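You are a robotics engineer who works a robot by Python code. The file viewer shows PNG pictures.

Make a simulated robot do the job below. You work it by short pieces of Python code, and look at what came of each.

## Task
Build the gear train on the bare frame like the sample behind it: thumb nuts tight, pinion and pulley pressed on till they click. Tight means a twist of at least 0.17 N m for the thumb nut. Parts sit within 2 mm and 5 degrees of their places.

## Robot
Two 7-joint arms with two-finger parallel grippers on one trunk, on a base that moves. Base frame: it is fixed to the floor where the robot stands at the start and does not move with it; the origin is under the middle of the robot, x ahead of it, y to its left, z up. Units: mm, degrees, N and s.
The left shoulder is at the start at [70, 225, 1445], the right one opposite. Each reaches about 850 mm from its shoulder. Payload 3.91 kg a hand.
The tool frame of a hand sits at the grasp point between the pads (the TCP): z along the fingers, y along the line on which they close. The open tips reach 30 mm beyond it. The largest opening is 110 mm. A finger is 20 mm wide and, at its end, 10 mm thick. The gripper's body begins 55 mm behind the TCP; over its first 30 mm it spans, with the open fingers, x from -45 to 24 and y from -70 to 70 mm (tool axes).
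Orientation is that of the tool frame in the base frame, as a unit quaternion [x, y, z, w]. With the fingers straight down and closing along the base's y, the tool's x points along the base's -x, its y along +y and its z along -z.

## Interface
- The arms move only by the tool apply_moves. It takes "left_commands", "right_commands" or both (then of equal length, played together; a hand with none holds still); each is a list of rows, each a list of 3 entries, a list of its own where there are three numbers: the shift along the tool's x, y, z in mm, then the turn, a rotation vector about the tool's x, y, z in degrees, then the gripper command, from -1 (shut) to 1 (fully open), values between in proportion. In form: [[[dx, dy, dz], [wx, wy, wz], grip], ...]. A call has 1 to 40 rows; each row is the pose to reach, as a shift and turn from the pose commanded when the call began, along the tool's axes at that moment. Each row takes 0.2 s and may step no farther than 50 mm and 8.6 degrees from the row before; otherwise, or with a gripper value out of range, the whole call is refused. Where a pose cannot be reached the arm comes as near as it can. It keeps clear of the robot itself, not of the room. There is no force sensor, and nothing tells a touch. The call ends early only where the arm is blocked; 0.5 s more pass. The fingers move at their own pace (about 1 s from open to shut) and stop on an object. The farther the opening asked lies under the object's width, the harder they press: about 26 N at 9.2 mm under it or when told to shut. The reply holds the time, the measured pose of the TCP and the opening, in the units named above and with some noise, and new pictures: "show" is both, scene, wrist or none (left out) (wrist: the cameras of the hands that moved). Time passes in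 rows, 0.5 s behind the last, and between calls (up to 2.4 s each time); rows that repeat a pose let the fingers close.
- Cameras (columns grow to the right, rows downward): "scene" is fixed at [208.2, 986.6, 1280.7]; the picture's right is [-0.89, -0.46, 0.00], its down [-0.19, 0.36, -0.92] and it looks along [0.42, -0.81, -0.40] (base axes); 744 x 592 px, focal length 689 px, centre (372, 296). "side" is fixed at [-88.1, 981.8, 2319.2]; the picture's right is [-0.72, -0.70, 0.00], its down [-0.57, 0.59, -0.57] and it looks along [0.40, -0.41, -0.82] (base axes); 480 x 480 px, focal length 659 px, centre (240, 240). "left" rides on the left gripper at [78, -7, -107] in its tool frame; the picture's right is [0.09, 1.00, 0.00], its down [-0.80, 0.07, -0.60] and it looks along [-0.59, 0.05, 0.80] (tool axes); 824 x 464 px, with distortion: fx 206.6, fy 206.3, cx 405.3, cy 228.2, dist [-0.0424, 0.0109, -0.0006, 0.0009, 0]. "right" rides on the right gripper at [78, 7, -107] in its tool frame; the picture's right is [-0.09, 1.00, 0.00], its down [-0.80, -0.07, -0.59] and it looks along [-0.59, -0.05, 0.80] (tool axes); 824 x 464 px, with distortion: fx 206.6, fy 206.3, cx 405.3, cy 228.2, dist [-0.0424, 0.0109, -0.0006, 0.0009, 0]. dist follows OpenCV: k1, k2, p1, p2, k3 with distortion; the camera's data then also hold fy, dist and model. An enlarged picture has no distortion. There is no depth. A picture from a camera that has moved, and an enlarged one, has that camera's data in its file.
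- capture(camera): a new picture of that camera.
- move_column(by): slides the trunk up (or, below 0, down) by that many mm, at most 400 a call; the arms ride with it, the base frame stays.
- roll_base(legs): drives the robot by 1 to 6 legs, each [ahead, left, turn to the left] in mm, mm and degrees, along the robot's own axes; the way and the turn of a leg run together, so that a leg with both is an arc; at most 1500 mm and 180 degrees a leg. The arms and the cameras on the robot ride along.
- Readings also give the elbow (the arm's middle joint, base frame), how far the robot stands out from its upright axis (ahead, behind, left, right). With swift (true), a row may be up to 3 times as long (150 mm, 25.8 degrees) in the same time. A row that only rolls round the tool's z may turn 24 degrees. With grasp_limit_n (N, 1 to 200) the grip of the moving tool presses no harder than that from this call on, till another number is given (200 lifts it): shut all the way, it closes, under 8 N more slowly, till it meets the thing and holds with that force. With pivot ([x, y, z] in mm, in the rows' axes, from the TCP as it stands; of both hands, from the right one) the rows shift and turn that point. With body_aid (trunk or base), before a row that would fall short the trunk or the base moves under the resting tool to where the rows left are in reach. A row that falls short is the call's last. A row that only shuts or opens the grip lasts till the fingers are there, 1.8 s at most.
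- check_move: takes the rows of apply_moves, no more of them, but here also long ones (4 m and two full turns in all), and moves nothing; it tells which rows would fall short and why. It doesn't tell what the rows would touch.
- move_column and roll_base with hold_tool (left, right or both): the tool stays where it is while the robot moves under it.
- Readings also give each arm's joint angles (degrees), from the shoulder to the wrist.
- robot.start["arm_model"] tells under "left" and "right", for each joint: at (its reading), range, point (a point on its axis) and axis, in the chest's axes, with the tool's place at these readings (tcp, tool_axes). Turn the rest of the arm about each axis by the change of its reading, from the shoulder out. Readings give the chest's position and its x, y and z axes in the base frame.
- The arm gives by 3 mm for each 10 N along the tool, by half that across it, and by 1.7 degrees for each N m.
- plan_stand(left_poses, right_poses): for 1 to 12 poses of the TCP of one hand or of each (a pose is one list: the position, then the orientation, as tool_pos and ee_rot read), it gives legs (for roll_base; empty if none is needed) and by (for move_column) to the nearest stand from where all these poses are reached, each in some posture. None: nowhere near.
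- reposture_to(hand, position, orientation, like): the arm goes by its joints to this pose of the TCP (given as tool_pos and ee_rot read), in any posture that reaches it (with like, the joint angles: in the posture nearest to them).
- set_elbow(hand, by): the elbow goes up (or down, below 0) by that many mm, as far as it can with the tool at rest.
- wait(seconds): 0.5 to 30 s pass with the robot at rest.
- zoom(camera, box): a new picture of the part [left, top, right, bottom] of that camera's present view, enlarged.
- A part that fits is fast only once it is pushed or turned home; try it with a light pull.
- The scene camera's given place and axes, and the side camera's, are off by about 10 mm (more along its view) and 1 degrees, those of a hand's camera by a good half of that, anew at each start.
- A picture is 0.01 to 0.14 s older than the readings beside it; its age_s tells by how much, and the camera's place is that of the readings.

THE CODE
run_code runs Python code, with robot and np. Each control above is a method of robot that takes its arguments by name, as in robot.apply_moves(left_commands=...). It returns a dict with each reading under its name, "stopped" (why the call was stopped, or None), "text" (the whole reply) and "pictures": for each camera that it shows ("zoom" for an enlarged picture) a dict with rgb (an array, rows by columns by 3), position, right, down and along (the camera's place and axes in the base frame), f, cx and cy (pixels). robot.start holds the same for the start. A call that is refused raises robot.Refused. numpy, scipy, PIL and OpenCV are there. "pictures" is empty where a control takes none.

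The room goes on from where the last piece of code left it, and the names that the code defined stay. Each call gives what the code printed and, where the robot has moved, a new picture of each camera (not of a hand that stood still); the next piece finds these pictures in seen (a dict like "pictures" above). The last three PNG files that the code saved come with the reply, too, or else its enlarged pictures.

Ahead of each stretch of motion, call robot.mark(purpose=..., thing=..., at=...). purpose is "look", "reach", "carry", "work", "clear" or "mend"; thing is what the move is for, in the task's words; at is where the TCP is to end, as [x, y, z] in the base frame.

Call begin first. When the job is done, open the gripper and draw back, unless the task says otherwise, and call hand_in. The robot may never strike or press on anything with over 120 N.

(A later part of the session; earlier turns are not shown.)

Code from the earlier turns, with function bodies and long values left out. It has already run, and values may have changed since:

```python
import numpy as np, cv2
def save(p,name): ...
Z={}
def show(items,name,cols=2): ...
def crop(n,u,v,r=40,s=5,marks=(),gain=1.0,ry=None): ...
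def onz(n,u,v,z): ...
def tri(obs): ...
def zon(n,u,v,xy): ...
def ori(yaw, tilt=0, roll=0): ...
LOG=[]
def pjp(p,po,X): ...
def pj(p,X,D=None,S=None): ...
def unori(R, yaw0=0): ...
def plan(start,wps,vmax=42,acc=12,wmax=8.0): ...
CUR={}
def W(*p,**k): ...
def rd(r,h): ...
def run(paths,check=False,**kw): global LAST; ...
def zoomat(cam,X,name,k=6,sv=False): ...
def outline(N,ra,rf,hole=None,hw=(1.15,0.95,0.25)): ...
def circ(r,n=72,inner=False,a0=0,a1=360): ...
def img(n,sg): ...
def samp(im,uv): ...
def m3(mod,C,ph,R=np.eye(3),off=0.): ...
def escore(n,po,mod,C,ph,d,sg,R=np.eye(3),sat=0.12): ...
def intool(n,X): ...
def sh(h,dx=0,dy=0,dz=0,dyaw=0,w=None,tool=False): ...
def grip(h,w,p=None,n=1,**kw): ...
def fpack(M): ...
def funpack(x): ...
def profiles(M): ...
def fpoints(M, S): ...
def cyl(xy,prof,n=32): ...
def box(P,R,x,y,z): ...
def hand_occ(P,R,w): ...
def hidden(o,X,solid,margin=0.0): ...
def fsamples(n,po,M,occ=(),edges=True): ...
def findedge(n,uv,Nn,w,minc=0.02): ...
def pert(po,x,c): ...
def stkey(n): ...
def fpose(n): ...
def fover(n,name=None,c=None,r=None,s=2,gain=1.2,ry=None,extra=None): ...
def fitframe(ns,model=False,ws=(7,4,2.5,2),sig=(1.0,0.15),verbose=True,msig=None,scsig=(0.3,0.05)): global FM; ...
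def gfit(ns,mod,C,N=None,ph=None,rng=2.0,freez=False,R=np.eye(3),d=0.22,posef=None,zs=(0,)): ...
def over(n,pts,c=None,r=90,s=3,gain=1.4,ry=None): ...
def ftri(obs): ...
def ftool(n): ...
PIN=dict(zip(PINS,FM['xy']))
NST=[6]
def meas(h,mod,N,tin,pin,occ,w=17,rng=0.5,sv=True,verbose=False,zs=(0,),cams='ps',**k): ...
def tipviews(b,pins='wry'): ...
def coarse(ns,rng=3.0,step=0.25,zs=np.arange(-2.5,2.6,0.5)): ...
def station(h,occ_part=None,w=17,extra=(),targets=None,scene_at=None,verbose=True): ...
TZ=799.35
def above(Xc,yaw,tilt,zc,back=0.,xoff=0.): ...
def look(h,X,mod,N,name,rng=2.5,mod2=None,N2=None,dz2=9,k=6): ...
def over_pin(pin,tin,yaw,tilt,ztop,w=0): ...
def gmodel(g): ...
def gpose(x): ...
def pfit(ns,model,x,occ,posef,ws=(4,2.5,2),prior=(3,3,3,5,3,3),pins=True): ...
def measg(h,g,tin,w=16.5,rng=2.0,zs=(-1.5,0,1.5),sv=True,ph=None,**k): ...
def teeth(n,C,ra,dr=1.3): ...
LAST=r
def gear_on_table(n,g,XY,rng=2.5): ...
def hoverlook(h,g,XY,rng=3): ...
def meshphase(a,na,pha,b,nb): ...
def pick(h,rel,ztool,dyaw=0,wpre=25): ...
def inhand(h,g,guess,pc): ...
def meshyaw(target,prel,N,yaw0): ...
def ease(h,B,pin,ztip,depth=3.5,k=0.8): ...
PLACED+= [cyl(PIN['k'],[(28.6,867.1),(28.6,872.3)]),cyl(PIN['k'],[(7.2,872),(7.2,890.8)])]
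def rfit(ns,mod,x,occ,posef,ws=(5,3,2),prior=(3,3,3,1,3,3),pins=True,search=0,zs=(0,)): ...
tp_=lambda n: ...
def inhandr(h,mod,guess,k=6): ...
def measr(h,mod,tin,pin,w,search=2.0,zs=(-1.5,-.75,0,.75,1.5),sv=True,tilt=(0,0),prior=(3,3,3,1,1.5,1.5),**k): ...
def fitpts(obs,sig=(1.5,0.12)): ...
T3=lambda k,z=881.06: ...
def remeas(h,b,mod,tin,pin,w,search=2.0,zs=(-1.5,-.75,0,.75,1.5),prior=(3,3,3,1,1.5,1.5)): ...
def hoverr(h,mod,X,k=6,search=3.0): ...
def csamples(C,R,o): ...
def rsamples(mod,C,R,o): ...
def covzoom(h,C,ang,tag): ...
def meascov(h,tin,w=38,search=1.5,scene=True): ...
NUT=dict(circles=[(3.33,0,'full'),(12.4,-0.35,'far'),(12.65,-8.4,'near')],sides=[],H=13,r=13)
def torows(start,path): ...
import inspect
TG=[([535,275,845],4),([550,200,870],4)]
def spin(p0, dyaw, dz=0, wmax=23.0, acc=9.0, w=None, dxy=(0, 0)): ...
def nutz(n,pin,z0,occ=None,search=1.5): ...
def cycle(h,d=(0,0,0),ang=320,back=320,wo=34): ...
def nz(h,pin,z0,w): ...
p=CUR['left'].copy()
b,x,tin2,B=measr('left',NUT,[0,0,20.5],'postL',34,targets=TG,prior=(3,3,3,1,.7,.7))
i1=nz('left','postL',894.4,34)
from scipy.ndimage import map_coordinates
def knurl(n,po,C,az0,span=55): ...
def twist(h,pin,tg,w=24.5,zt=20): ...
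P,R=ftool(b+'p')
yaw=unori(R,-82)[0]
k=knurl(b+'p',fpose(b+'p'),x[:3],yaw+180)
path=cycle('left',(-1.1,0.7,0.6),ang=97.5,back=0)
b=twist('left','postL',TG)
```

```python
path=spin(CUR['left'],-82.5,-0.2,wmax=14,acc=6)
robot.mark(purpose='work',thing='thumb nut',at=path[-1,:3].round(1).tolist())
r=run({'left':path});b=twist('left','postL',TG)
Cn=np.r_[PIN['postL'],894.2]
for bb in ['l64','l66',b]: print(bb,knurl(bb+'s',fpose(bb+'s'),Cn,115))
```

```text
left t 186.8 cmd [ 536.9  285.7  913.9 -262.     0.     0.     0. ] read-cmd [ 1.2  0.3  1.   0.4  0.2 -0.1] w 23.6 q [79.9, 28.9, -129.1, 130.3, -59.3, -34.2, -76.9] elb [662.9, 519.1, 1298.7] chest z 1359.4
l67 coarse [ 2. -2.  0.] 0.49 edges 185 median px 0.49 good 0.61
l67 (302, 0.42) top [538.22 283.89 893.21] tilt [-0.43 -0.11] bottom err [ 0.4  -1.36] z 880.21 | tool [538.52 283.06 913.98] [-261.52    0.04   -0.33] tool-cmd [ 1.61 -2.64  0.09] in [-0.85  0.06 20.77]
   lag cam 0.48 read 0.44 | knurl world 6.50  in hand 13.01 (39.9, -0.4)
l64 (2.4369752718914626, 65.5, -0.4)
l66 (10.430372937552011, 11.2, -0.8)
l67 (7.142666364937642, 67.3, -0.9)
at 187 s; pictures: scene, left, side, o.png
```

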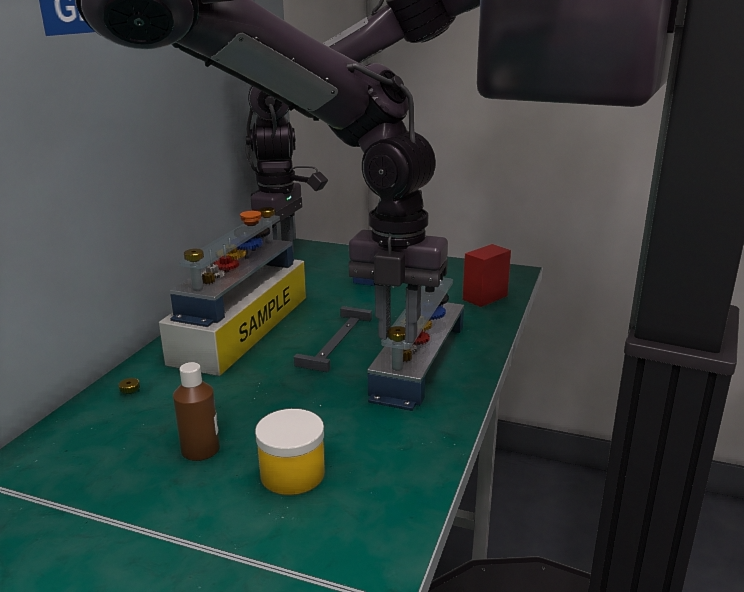

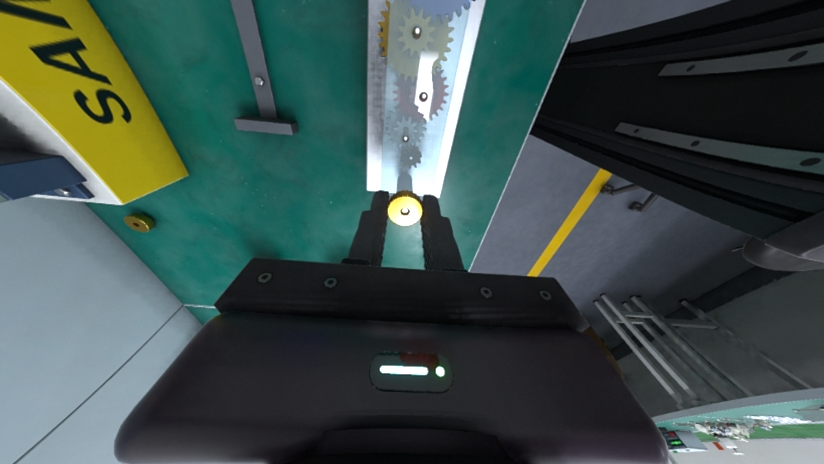

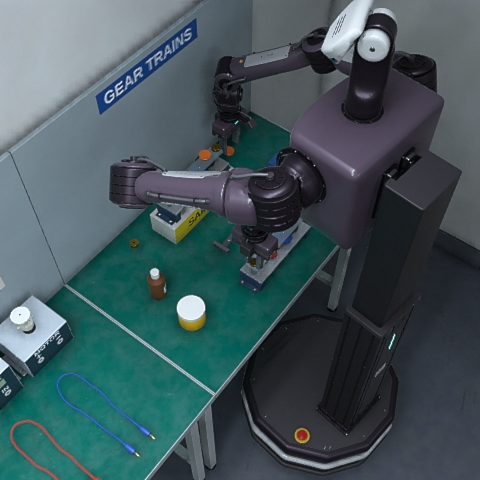

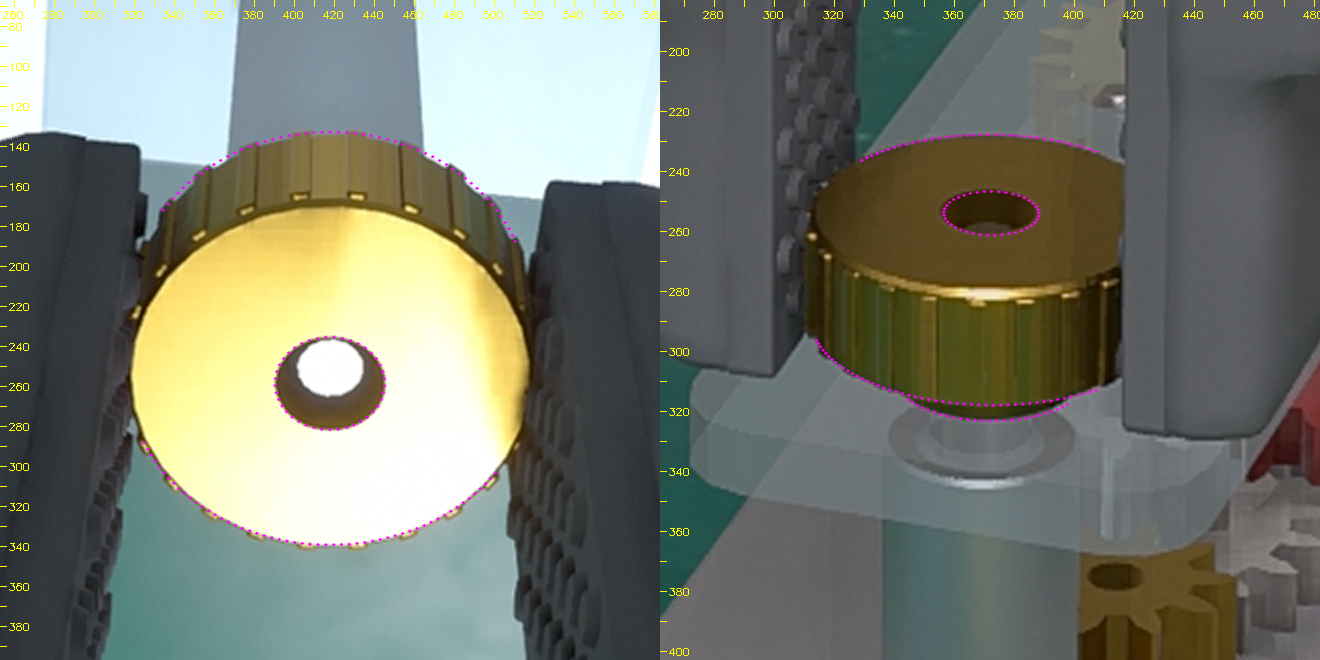

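```python
path=spin(CUR['left'],-22.5,0,wmax=7,acc=4)
robot.mark(purpose='work',thing='thumb nut',at=path[-1,:3].round(1).tolist())
r=run({'left':path});b=twist('left','postL',TG)
for bb in ['l67',b]: print(bb,knurl(bb+'s',fpose(bb+'s'),Cn,115))
def lag(h,n=8):
    v=[]
    for i in range(n):
        c=robot.capture(camera='side')
        if h+'_ee_rot' not in c: return None
        v.append(rd(c,h)-CUR[h][:6])
    return np.mean(v,0).round(2),np.std(v,0).round(2)
print(lag('left'))
```

```text
left t 188.1 cmd [ 536.9  285.7  913.9 -284.5    0.     0.     0. ] read-cmd [ 1.2  0.6  0.8  0.3 -0.2 -0.1] w 23.6 q [80.0, 29.2, -129.3, 130.3, -58.8, -34.0, -100.3] elb [659.7, 519.1, 1297.5] chest z 1359.2
l68 coarse [ 0.5  -1.75  0.  ] 0.5 edges 208 median px 0.17 good 0.88
l68 (256, 0.39) top [537.88 285.1  893.91] tilt [-0.45  0.38] bottom err [-0.06 -0.16] z 880.91 | tool [537.93 284.56 914.57] [-284.12   -0.34   -0.33] tool-cmd [ 1.01 -1.14  0.68] in [-0.64  0.06 20.65]
   lag cam 0.38 read 0.28 | knurl world 12.56  in hand 11.68 (24.8, -1.0)
l67 (7.142666364937642, 67.3, -0.9)
l68 (5.392751981137869, 43.0, -0.9)
None
at 188 s; pictures: scene, left, side, o.png
```

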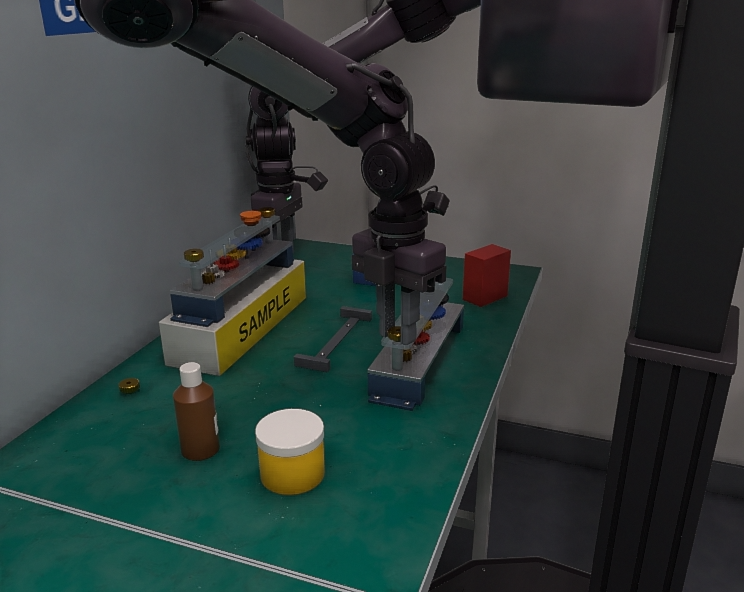

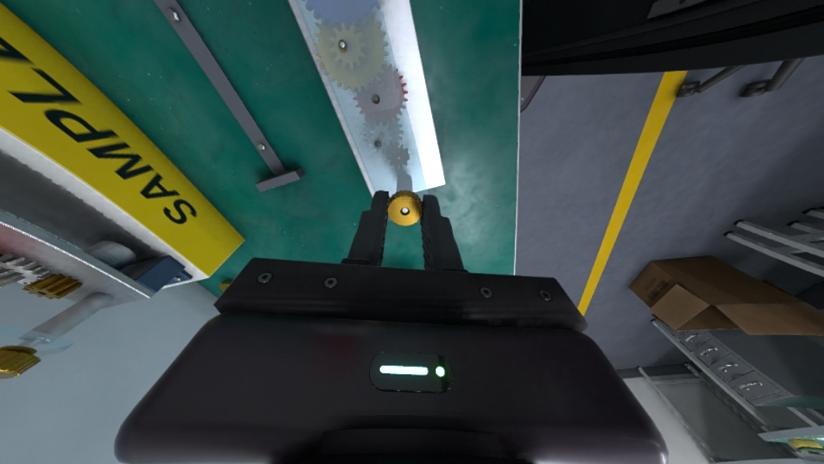

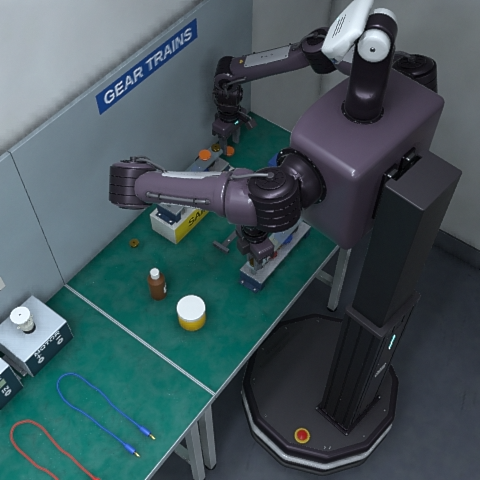

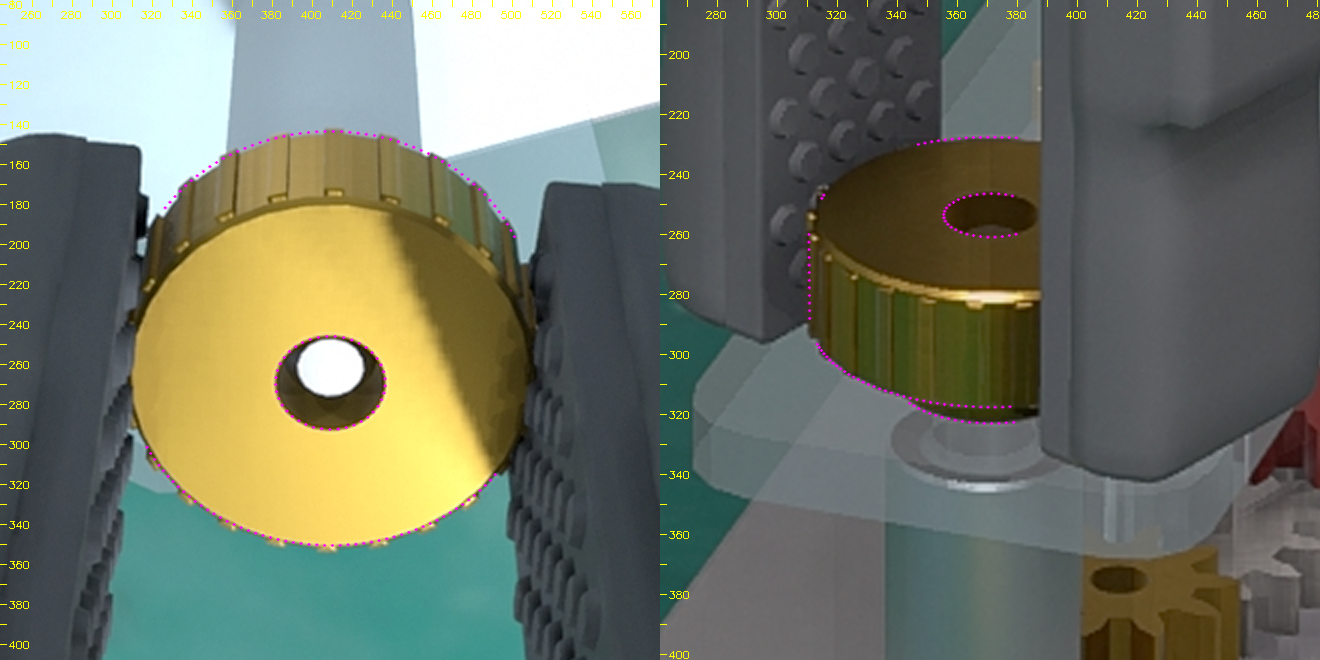

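```python
path=spin(CUR['left'],-8,0,wmax=4,acc=3)
robot.mark(purpose='work',thing='thumb nut',at=path[-1,:3].round(1).tolist())
r=run({'left':path});b=twist('left','postL',TG)
for bb in ['l67','l68',b]: print(bb,knurl(bb+'s',fpose(bb+'s'),Cn,75,span=35))
show([crop(bb+'s',*pjp(Z[bb+'s'],fpose(bb+'s'),Cn-[0,0,4]),r=70,s=4,gain=1.4) for bb in ['l67','l68',b]],'k.png',3)
```

```text
left t 188.9 cmd [ 536.9  285.7  913.9 -292.5    0.     0.     0. ] read-cmd [ 1.2  0.5  0.9  0.3  0.  -0.4] w 23.5 q [77.7, 30.2, -127.4, 129.7, -60.6, -35.1, -108.7] elb [655.7, 525.7, 1294.6] chest z 1361.3
l69 coarse [ 1.75 -1.   -1.  ] 0.48 edges 210 median px 0.15 good 0.88
l69 (237, 0.42) top [537.9  285.1  893.93] tilt [-0.7  -0.01] bottom err [ 0.05 -0.21] z 880.93 | tool [537.83 284.53 914.67] [-291.88   -0.18   -0.28] tool-cmd [ 0.92 -1.17  0.78] in [-0.62  0.05 20.74]
   lag cam 0.62 read 0.33 | knurl world 12.29  in hand 4.17 (18.7, -1.0)
l67 (7.2429501276069095, 36.2, -0.9)
l68 (5.183522205585475, 27.3, -1.0)
l69 (4.69938290528134, 26.2, -1.0)
at 189 s; pictures: scene, left, side, o.png, k.png
```

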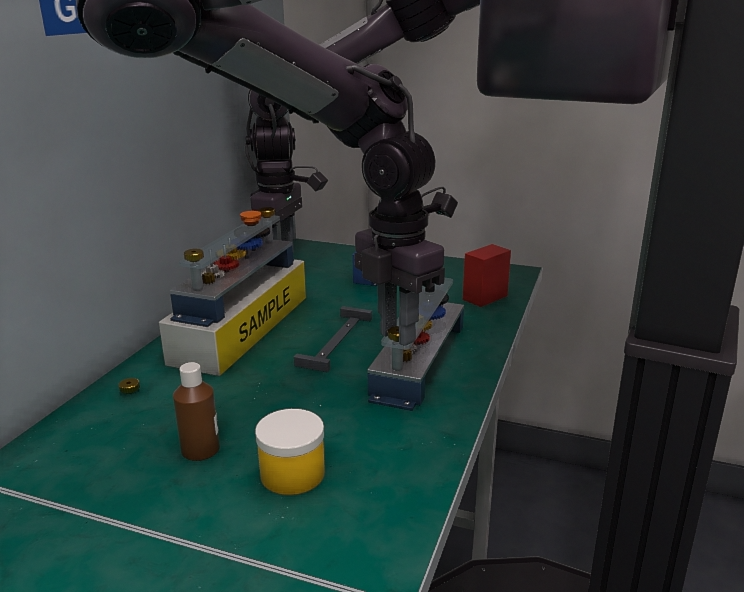

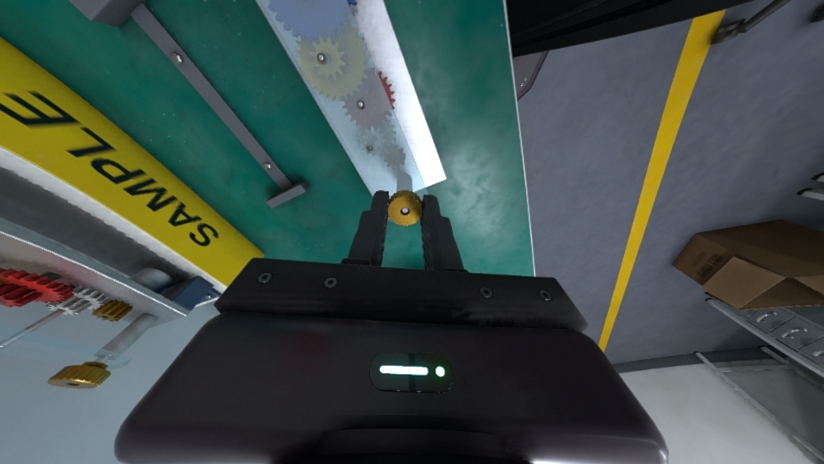

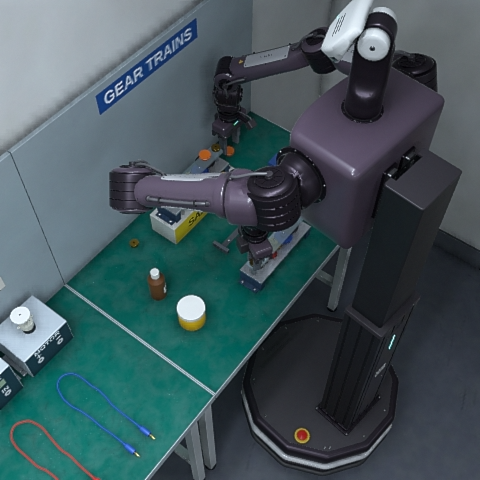

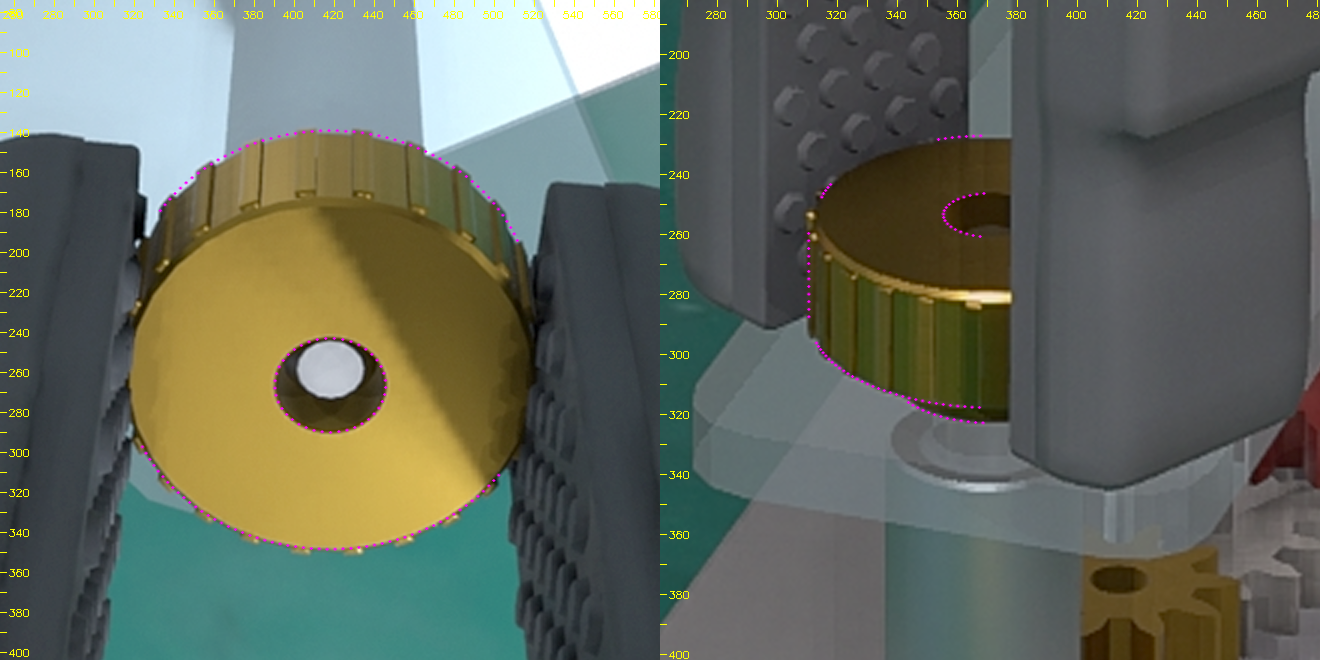

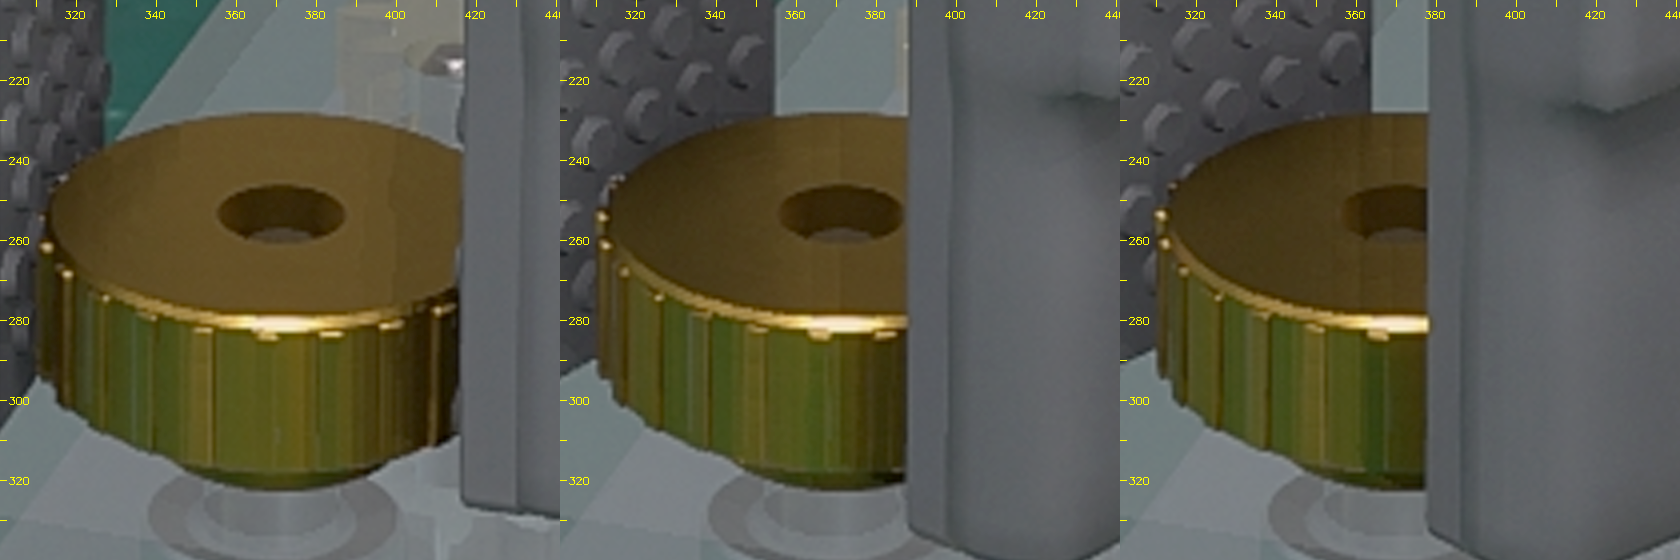

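```python
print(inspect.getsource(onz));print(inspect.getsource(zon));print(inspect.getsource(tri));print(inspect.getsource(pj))
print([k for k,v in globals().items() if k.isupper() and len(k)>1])
zoomat('scene',[830,370,870],'sv1',3.5);zoomat('side',[830,370,870],'sv2',4)
save(Z['sv1'],'a.png');save(Z['sv2'],'b.png')
for L_ in LOG:
    if L_['left_tool_pos'][0]>800: print(L_['t'],L_['left_tool_pos'],L_['left_joint angles'])
```

```text
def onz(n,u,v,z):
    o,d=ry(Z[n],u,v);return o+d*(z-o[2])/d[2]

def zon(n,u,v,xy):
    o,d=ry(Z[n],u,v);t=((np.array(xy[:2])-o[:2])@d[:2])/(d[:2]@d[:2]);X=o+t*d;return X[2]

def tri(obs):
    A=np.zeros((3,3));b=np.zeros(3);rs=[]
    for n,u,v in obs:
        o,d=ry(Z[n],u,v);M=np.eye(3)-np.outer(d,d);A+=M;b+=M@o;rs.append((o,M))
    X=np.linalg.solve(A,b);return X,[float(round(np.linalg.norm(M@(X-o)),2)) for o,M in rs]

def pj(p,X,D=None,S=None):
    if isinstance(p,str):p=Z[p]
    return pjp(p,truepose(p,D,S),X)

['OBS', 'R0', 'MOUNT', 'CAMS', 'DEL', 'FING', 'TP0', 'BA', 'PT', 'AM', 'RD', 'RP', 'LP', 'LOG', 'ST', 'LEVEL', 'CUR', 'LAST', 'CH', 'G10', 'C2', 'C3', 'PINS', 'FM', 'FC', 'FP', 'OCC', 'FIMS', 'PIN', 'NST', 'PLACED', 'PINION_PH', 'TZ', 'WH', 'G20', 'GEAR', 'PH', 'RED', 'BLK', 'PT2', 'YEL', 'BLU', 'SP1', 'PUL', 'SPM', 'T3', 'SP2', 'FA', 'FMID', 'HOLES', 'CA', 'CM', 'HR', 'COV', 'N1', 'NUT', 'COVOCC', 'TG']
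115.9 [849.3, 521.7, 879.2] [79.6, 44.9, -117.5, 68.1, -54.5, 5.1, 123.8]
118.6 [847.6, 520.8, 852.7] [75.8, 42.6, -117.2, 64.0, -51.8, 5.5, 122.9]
at 189 s; pictures: a.png, b.png
```

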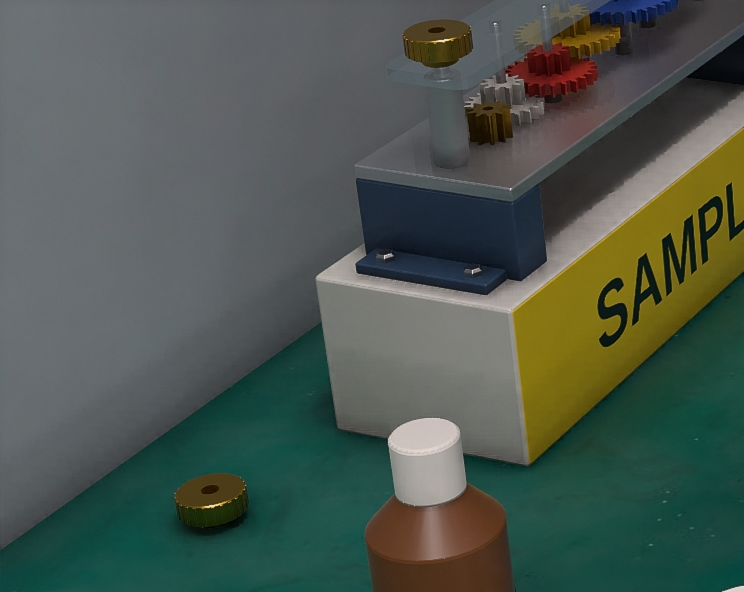

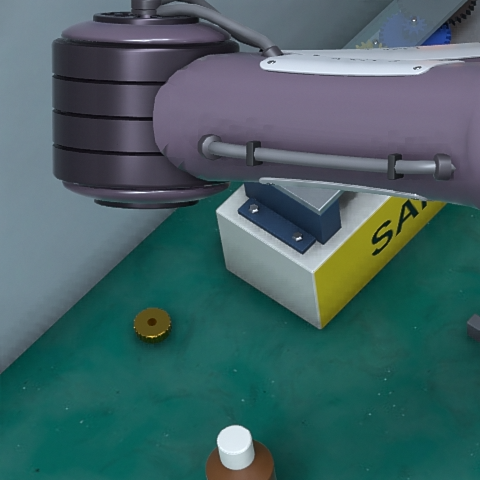

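```python
print('nut',tri([('sv1',209.5,489.5),('sv2',151.8,321.8)]),onz('sv1',209.5,489.5,812.35))
print('ped top back',tri([('sv1',316.5,277.5),('sv2',216.5,209)]))
print('ped top front',tri([('sv1',512,312),('sv2',314,273.5)]))
print('ped bot back',onz('sv1',337,430,TZ),'front',onz('sv1',529,465,TZ))
print('plate front',tri([('sv1',513,190),('sv2',320,210)]))
zp=tri([('sv1',513,190),('sv2',320,210)])[0][2]
print('plate back',onz('sv1',355.5,166,zp))
print('cover',onz('sv1',387,68,zp+42),onz('sv1',455,78,zp+42),'nut',onz('sv1',436,29.5,zp+55))
print('wall',onz('sv1',0,550,TZ),onz('sv1',320,323,TZ))
zoomat('scene',[912,2,950],'hv',4);save(Z['hv'],'a.png')
zoomat('scene',[537,285,1000],'hv2',3);save(Z['hv2'],'b.png')
```

```text
nut (array([858.88603888, 436.3973974 , 811.80117165]), [0.05, 0.05]) [858.18334234 437.05444984 812.35      ]
ped top back (array([865.6754297 , 362.49497082, 866.93735323]), [0.11, 0.11])
ped top front (array([775.76379657, 352.64812827, 867.82374649]), [0.2, 0.2])
ped bot back [864.52484821 364.42857639 799.35      ] front [777.31971938 351.19195589 799.35      ]
plate front (array([788.21288194, 331.23044038, 907.77690713]), [0.13, 0.13])
plate back [858.56204284 340.78389315 907.77690713]
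cover [841.60104713 334.40471735 949.77690713] [811.03578919 330.88587056 949.77690713] nut [828.39751924 319.41604484 962.77690713]
wall [913.38963369 489.24233963 799.35      ] [938.04586379 295.82099807 799.35      ]
at 189 s; pictures: a.png, b.png
```

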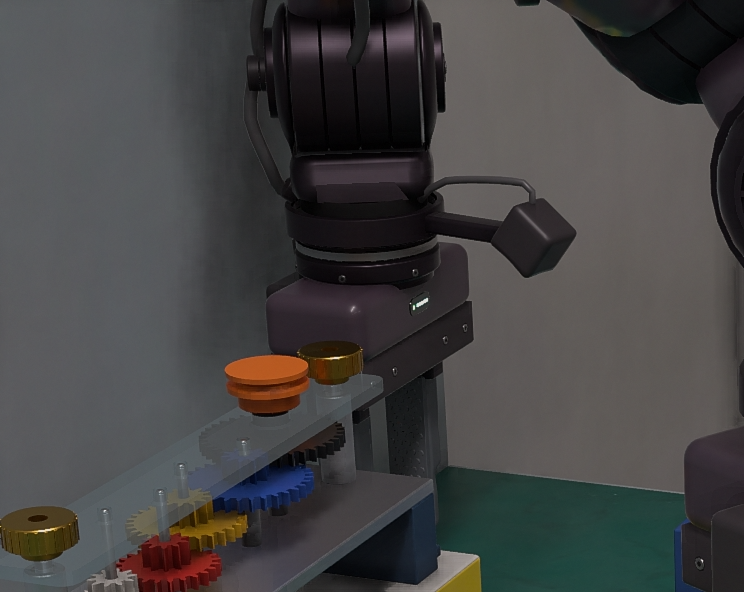

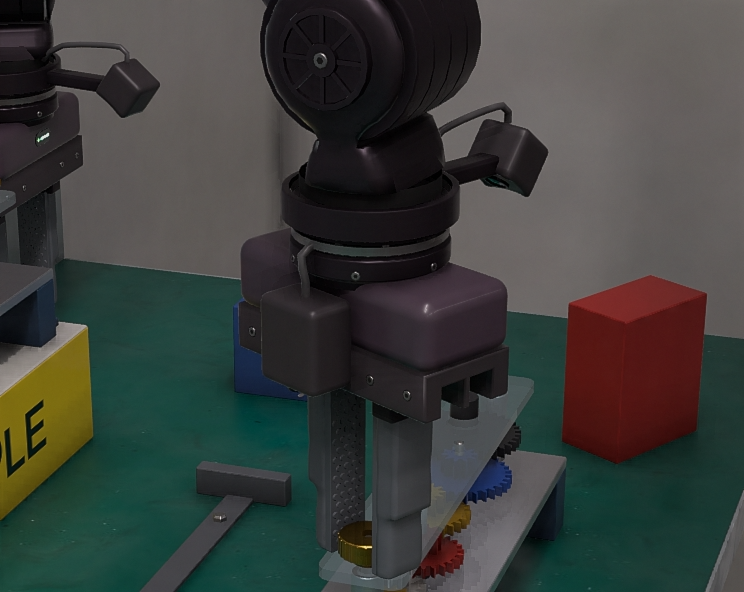

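```python
N2=np.array([858.6,436.6,812.35])
p0=CUR['left'].copy();p0[6]=42
up=p0.copy();up[2]=945;up[3]=-275
wps=[W(up,r=18),W(600,325,985,-215,0,0,42,r=40),W(822,432,975,7.4,0,0,42,r=50),W(N2[0]-2.0,N2[1]-0.5,890,7.4,0,0,42,r=15),W(N2[0]-0.7,N2[1]-0.5,852,7.4,0,0,42,v=18)]
path=np.vstack([[p0],plan(p0,wps,wmax=20)])
print(len(path));print(path[::2].round(0))
c=run({'left':path},check=True)
```

```text
23
[[ 537.  286.  914. -292.    0.    0.   42.]
 [ 537.  286.  935. -280.    0.    0.   42.]
 [ 566.  304.  963. -247.    0.    0.   42.]
 [ 606.  327.  983. -209.    0.    0.   42.]
 [ 644.  346.  983. -171.    0.    0.   42.]
 [ 683.  365.  981. -132.    0.    0.   42.]
 [ 721.  383.  980.  -94.    0.    0.   42.]
 [ 759.  402.  978.  -56.    0.    0.   42.]
 [ 797.  420.  976.  -17.    0.    0.   42.]
 [ 841.  434.  930.    7.    0.    0.   42.]
 [ 857.  436.  875.    7.    0.    0.   42.]
 [ 858.  436.  852.    7.    0.    0.   42.]]
23 rows; every row is in reach
at 189 s; pictures: scene, side
```

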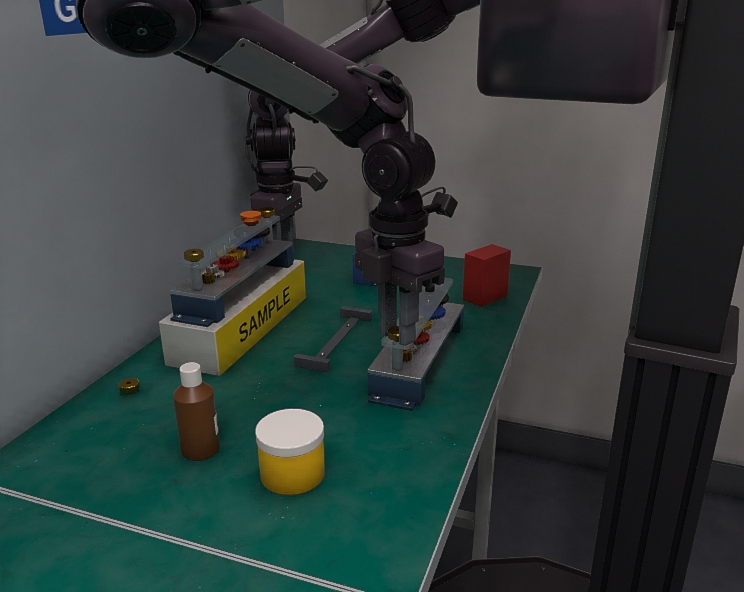

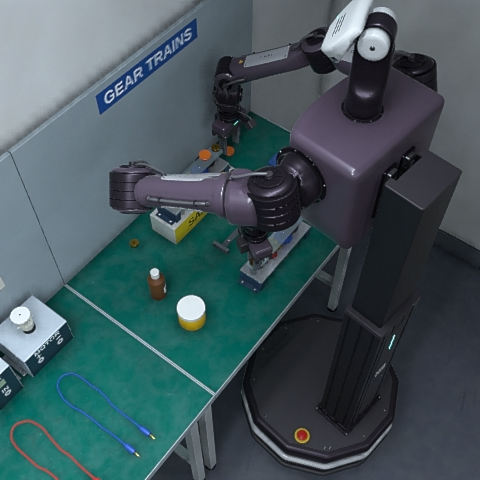

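```python
robot.mark(purpose='reach',thing='thumb nut',at=path[-1,:3].round(1).tolist())
try:
    r=run({'left':path})
except robot.Refused as e:
    print('refused',e)
    path=np.vstack([[p0],plan(p0,wps,wmax=16)]);r=run({'left':path},swift=True)
rel=hoverr('left',NUT,N2)
i1=nz('left','postL',894.0,42);print(knurl(f'n{NST[0]}s',fpose(f'n{NST[0]}s'),Cn,75,span=35));show([i1],'i1.png',1)
```

```text
refused row 3 steps farther than a row can; nothing moved
left t 195.1 cmd [857.9 436.1 852.    7.4   0.    0.   42. ] read-cmd [ 1.5 -0.5 -1.5 -0.1  0.1 -0.1] w 41.6 q [65.9, 35.6, -97.3, 61.5, -61.5, -7.4, 122.3] elb [629.5, 546.3, 1254.6] chest z 1360.9
fit [859.04 436.57 812.3   -0.     0.01  -0.07] (173, 0.49) rel [  0.05   0.1  -39.61] cam tool [859.  436.5 851.9] read [859.4 435.6 850.5   7.3   0.1  -0.1]
n71s [537.85 285.15 893.93] (220, 0.29)
(4.419639293507483, 47.8, -0.9)
at 195 s; pictures: scene, left, side, o.png, i1.png
```

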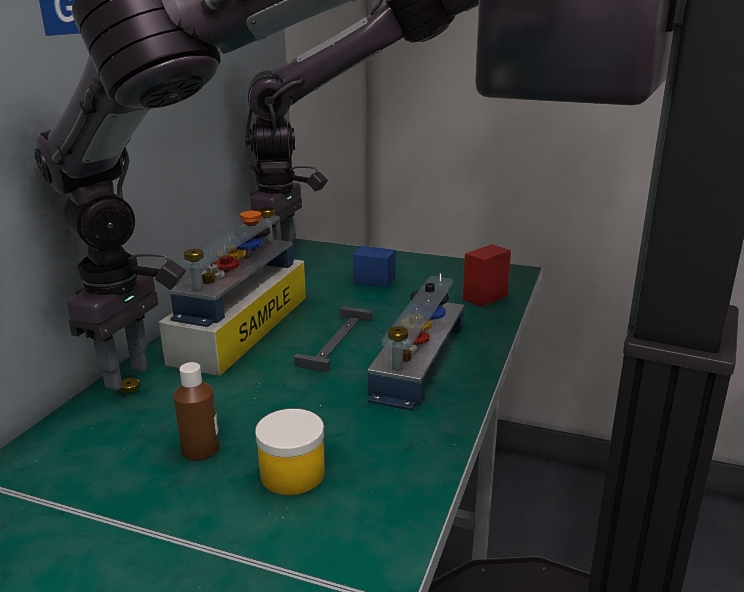

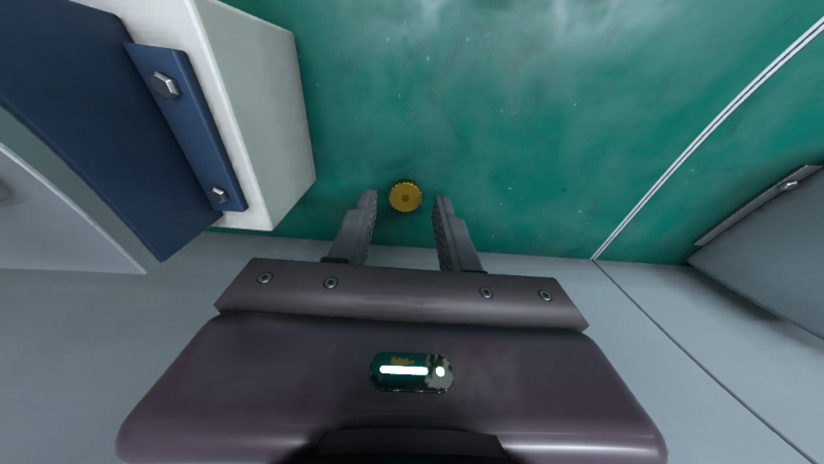

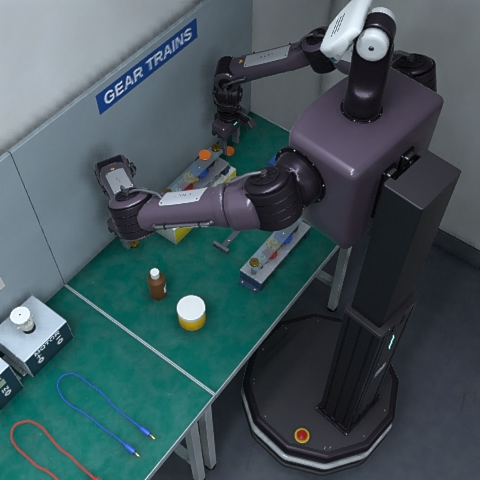

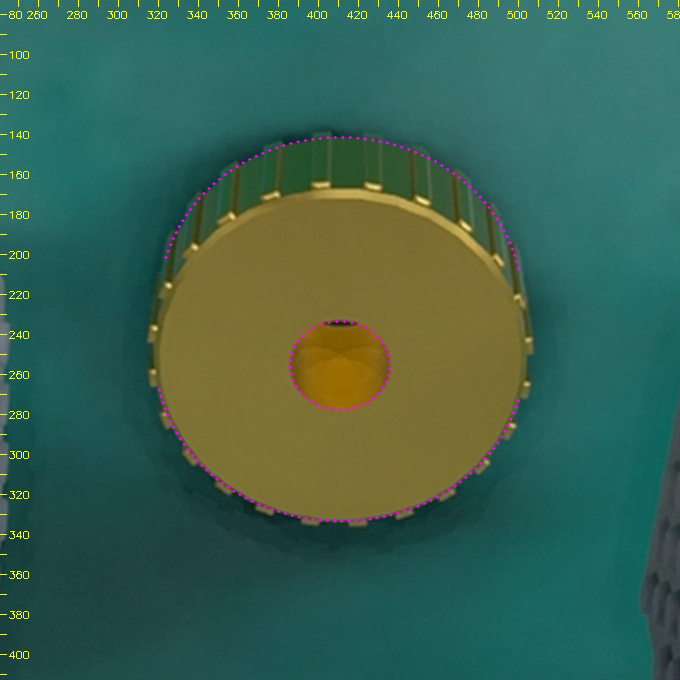

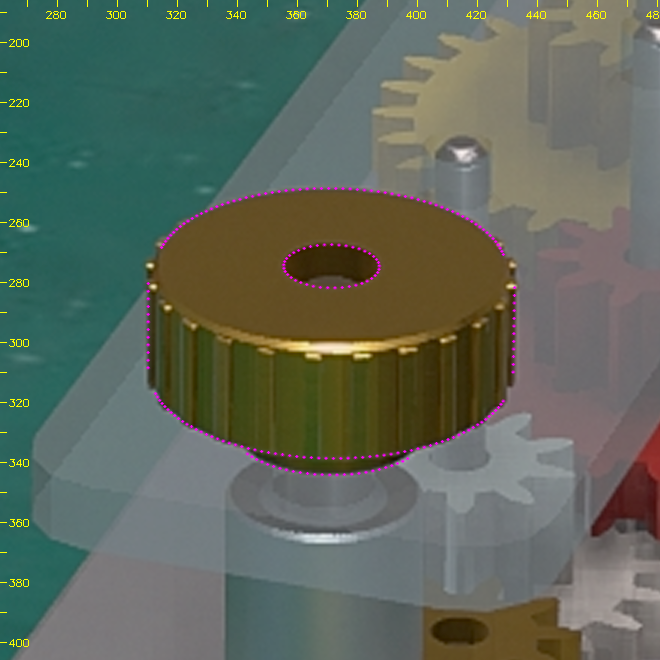

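```python
robot.mark(purpose='reach',thing='thumb nut',at=(CUR['left'][:3]+rel+[0,0,20.3]).round(1).tolist())
r=pick('left',rel,20.3,wpre=34)
tin=inhandr('left',NUT,np.array([0,0,20.3]))
```

```text
left t 197.5 cmd [858.  436.2 832.7   7.4   0.    0.    0. ] read-cmd [-0.3  1.4 -0.8 -0.1 -0.1 -0. ] w 23.7 q [64.1, 33.9, -97.6, 58.0, -59.8, -6.7, 120.7] elb [628.6, 539.6, 1240.2] chest z 1360.9
in hand [859.8  436.27 812.39  -0.    -0.1   -0.1 ] (136, 0.33) in tool [-0.51  0.06 21.31]
at 198 s; pictures: scene, left, side, o.png
```

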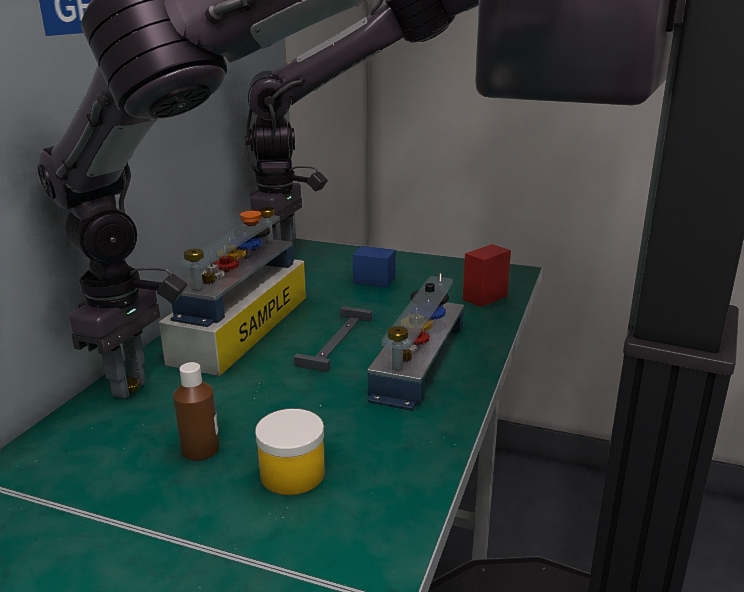

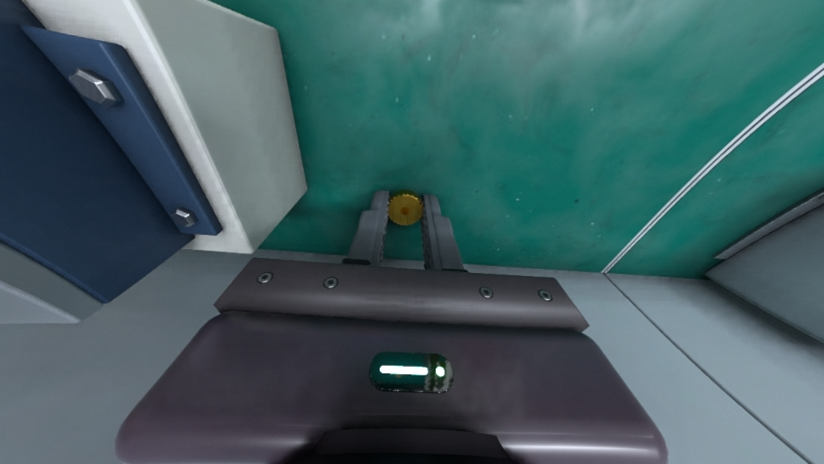

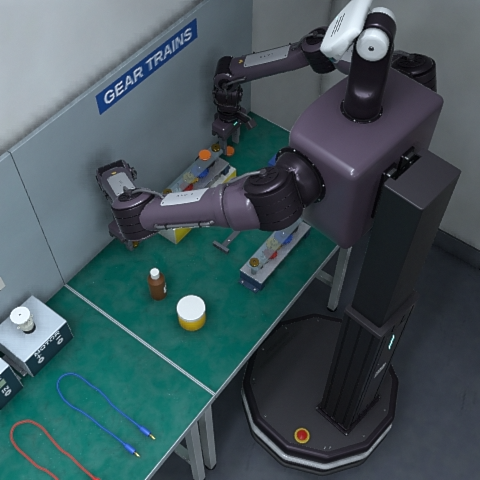

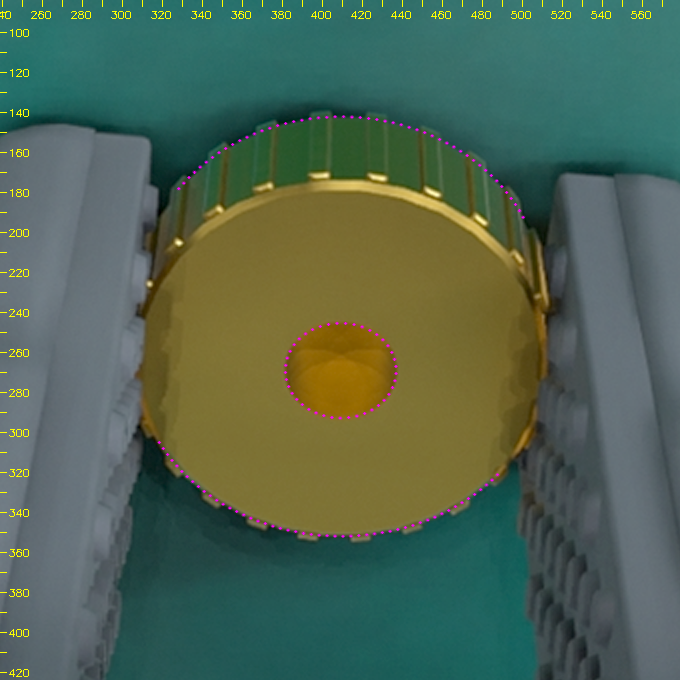

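```python
YR=-38
pe=over_pin('postR',tin,YR,0,908.8);pe[:3]-=[0.5,0.3,0.8]
wps=[W(sh('left',-4,0,55),r=25),W(805,430,972,7.4,0,0,0,r=50),W(690,315,972,-12,0,0,0,r=80),W(pe[0]+3,pe[1]+6,960,YR,0,0,0,r=22),W(pe,v=14)]
path=plan(CUR['left'],wps);print(len(path));print(path[::2].round(0))
pl=pe.copy();pl[2]-=14
c=run({'left':np.vstack([path,spin(pl,-320,-1)])},check=True)
```

```text
18
[[857. 436. 840.   7.   0.   0.   0.]
 [851. 436. 888.   7.   0.   0.   0.]
 [811. 427. 954.   7.   0.   0.   0.]
 [752. 377. 972.  -1.   0.   0.   0.]
 [699. 317. 971. -11.   0.   0.   0.]
 [655. 250. 969. -19.   0.   0.   0.]
 [617. 179. 965. -27.   0.   0.   0.]
 [579. 110. 961. -35.   0.   0.   0.]
 [564.  81. 936. -38.   0.   0.   0.]]
35 rows; every row is in reach
at 198 s; pictures: scene, side
```

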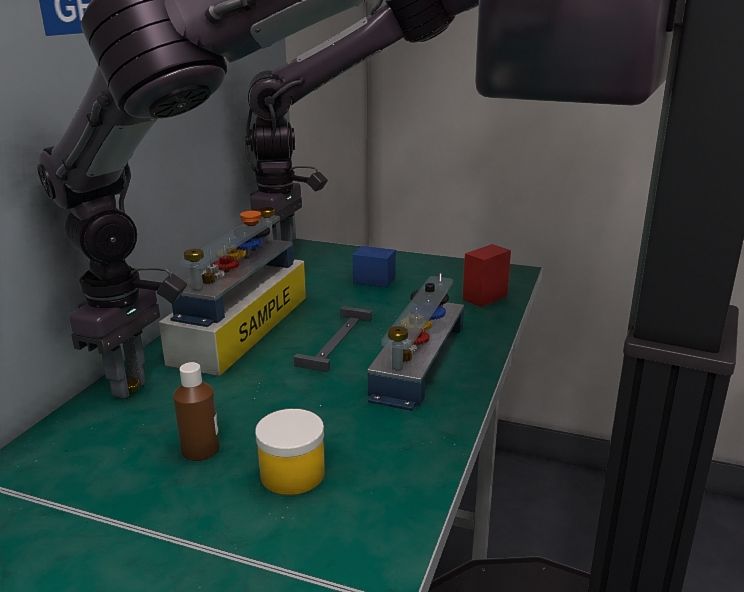

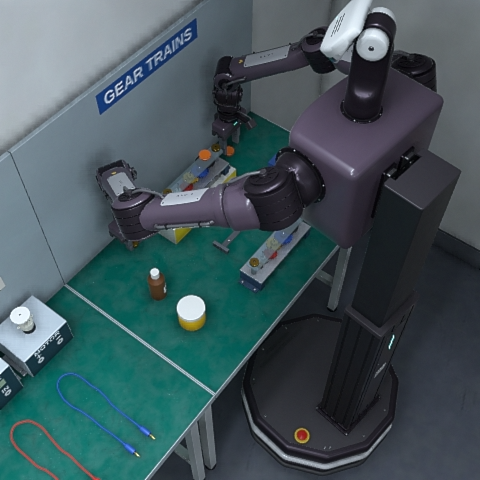

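```python
robot.mark(purpose='carry',thing='thumb nut',at=pe[:3].round(1).tolist())
r=run({'left':path})
PLACED.append(cyl(PIN['postL'],[(7,881.1),(7,885.4),(12.8,885.5),(12.8,894)])) if False else None
TGR=[([560,110,850],4),([548,210,865],3.5)]
b,x,tin,B=measr('left',NUT,tin,'postR',24.5,targets=TGR,prior=(3,3,3,1,.7,.7))
```

```text
left t 202.1 cmd [563.6  80.1 929.3 -38.    0.    0.    0. ] read-cmd [ 0.   0.4 -1.3 -0.2 -0.1 -0.3] w 23.7 q [76.7, -9.2, -114.0, 101.8, -71.4, -17.5, 162.5] elb [682.4, 322.6, 1286.0] chest z 1361.4
l73 coarse [-0.5  2.   0.5] 0.42 edges 222 median px 0.51 good 0.6
l73 (276, 0.51) top [564.36  81.51 909.24] tilt [-0.6  -0.35] bottom err [-0.05  1.22] z 896.24 | tool [563.91  81.73 930.61] [-37.93   0.02  -0.17] tool-cmd [0.35 1.61 1.3 ] in [-0.49  0.05 21.37]
at 202 s; pictures: scene, left, side, o.png
```

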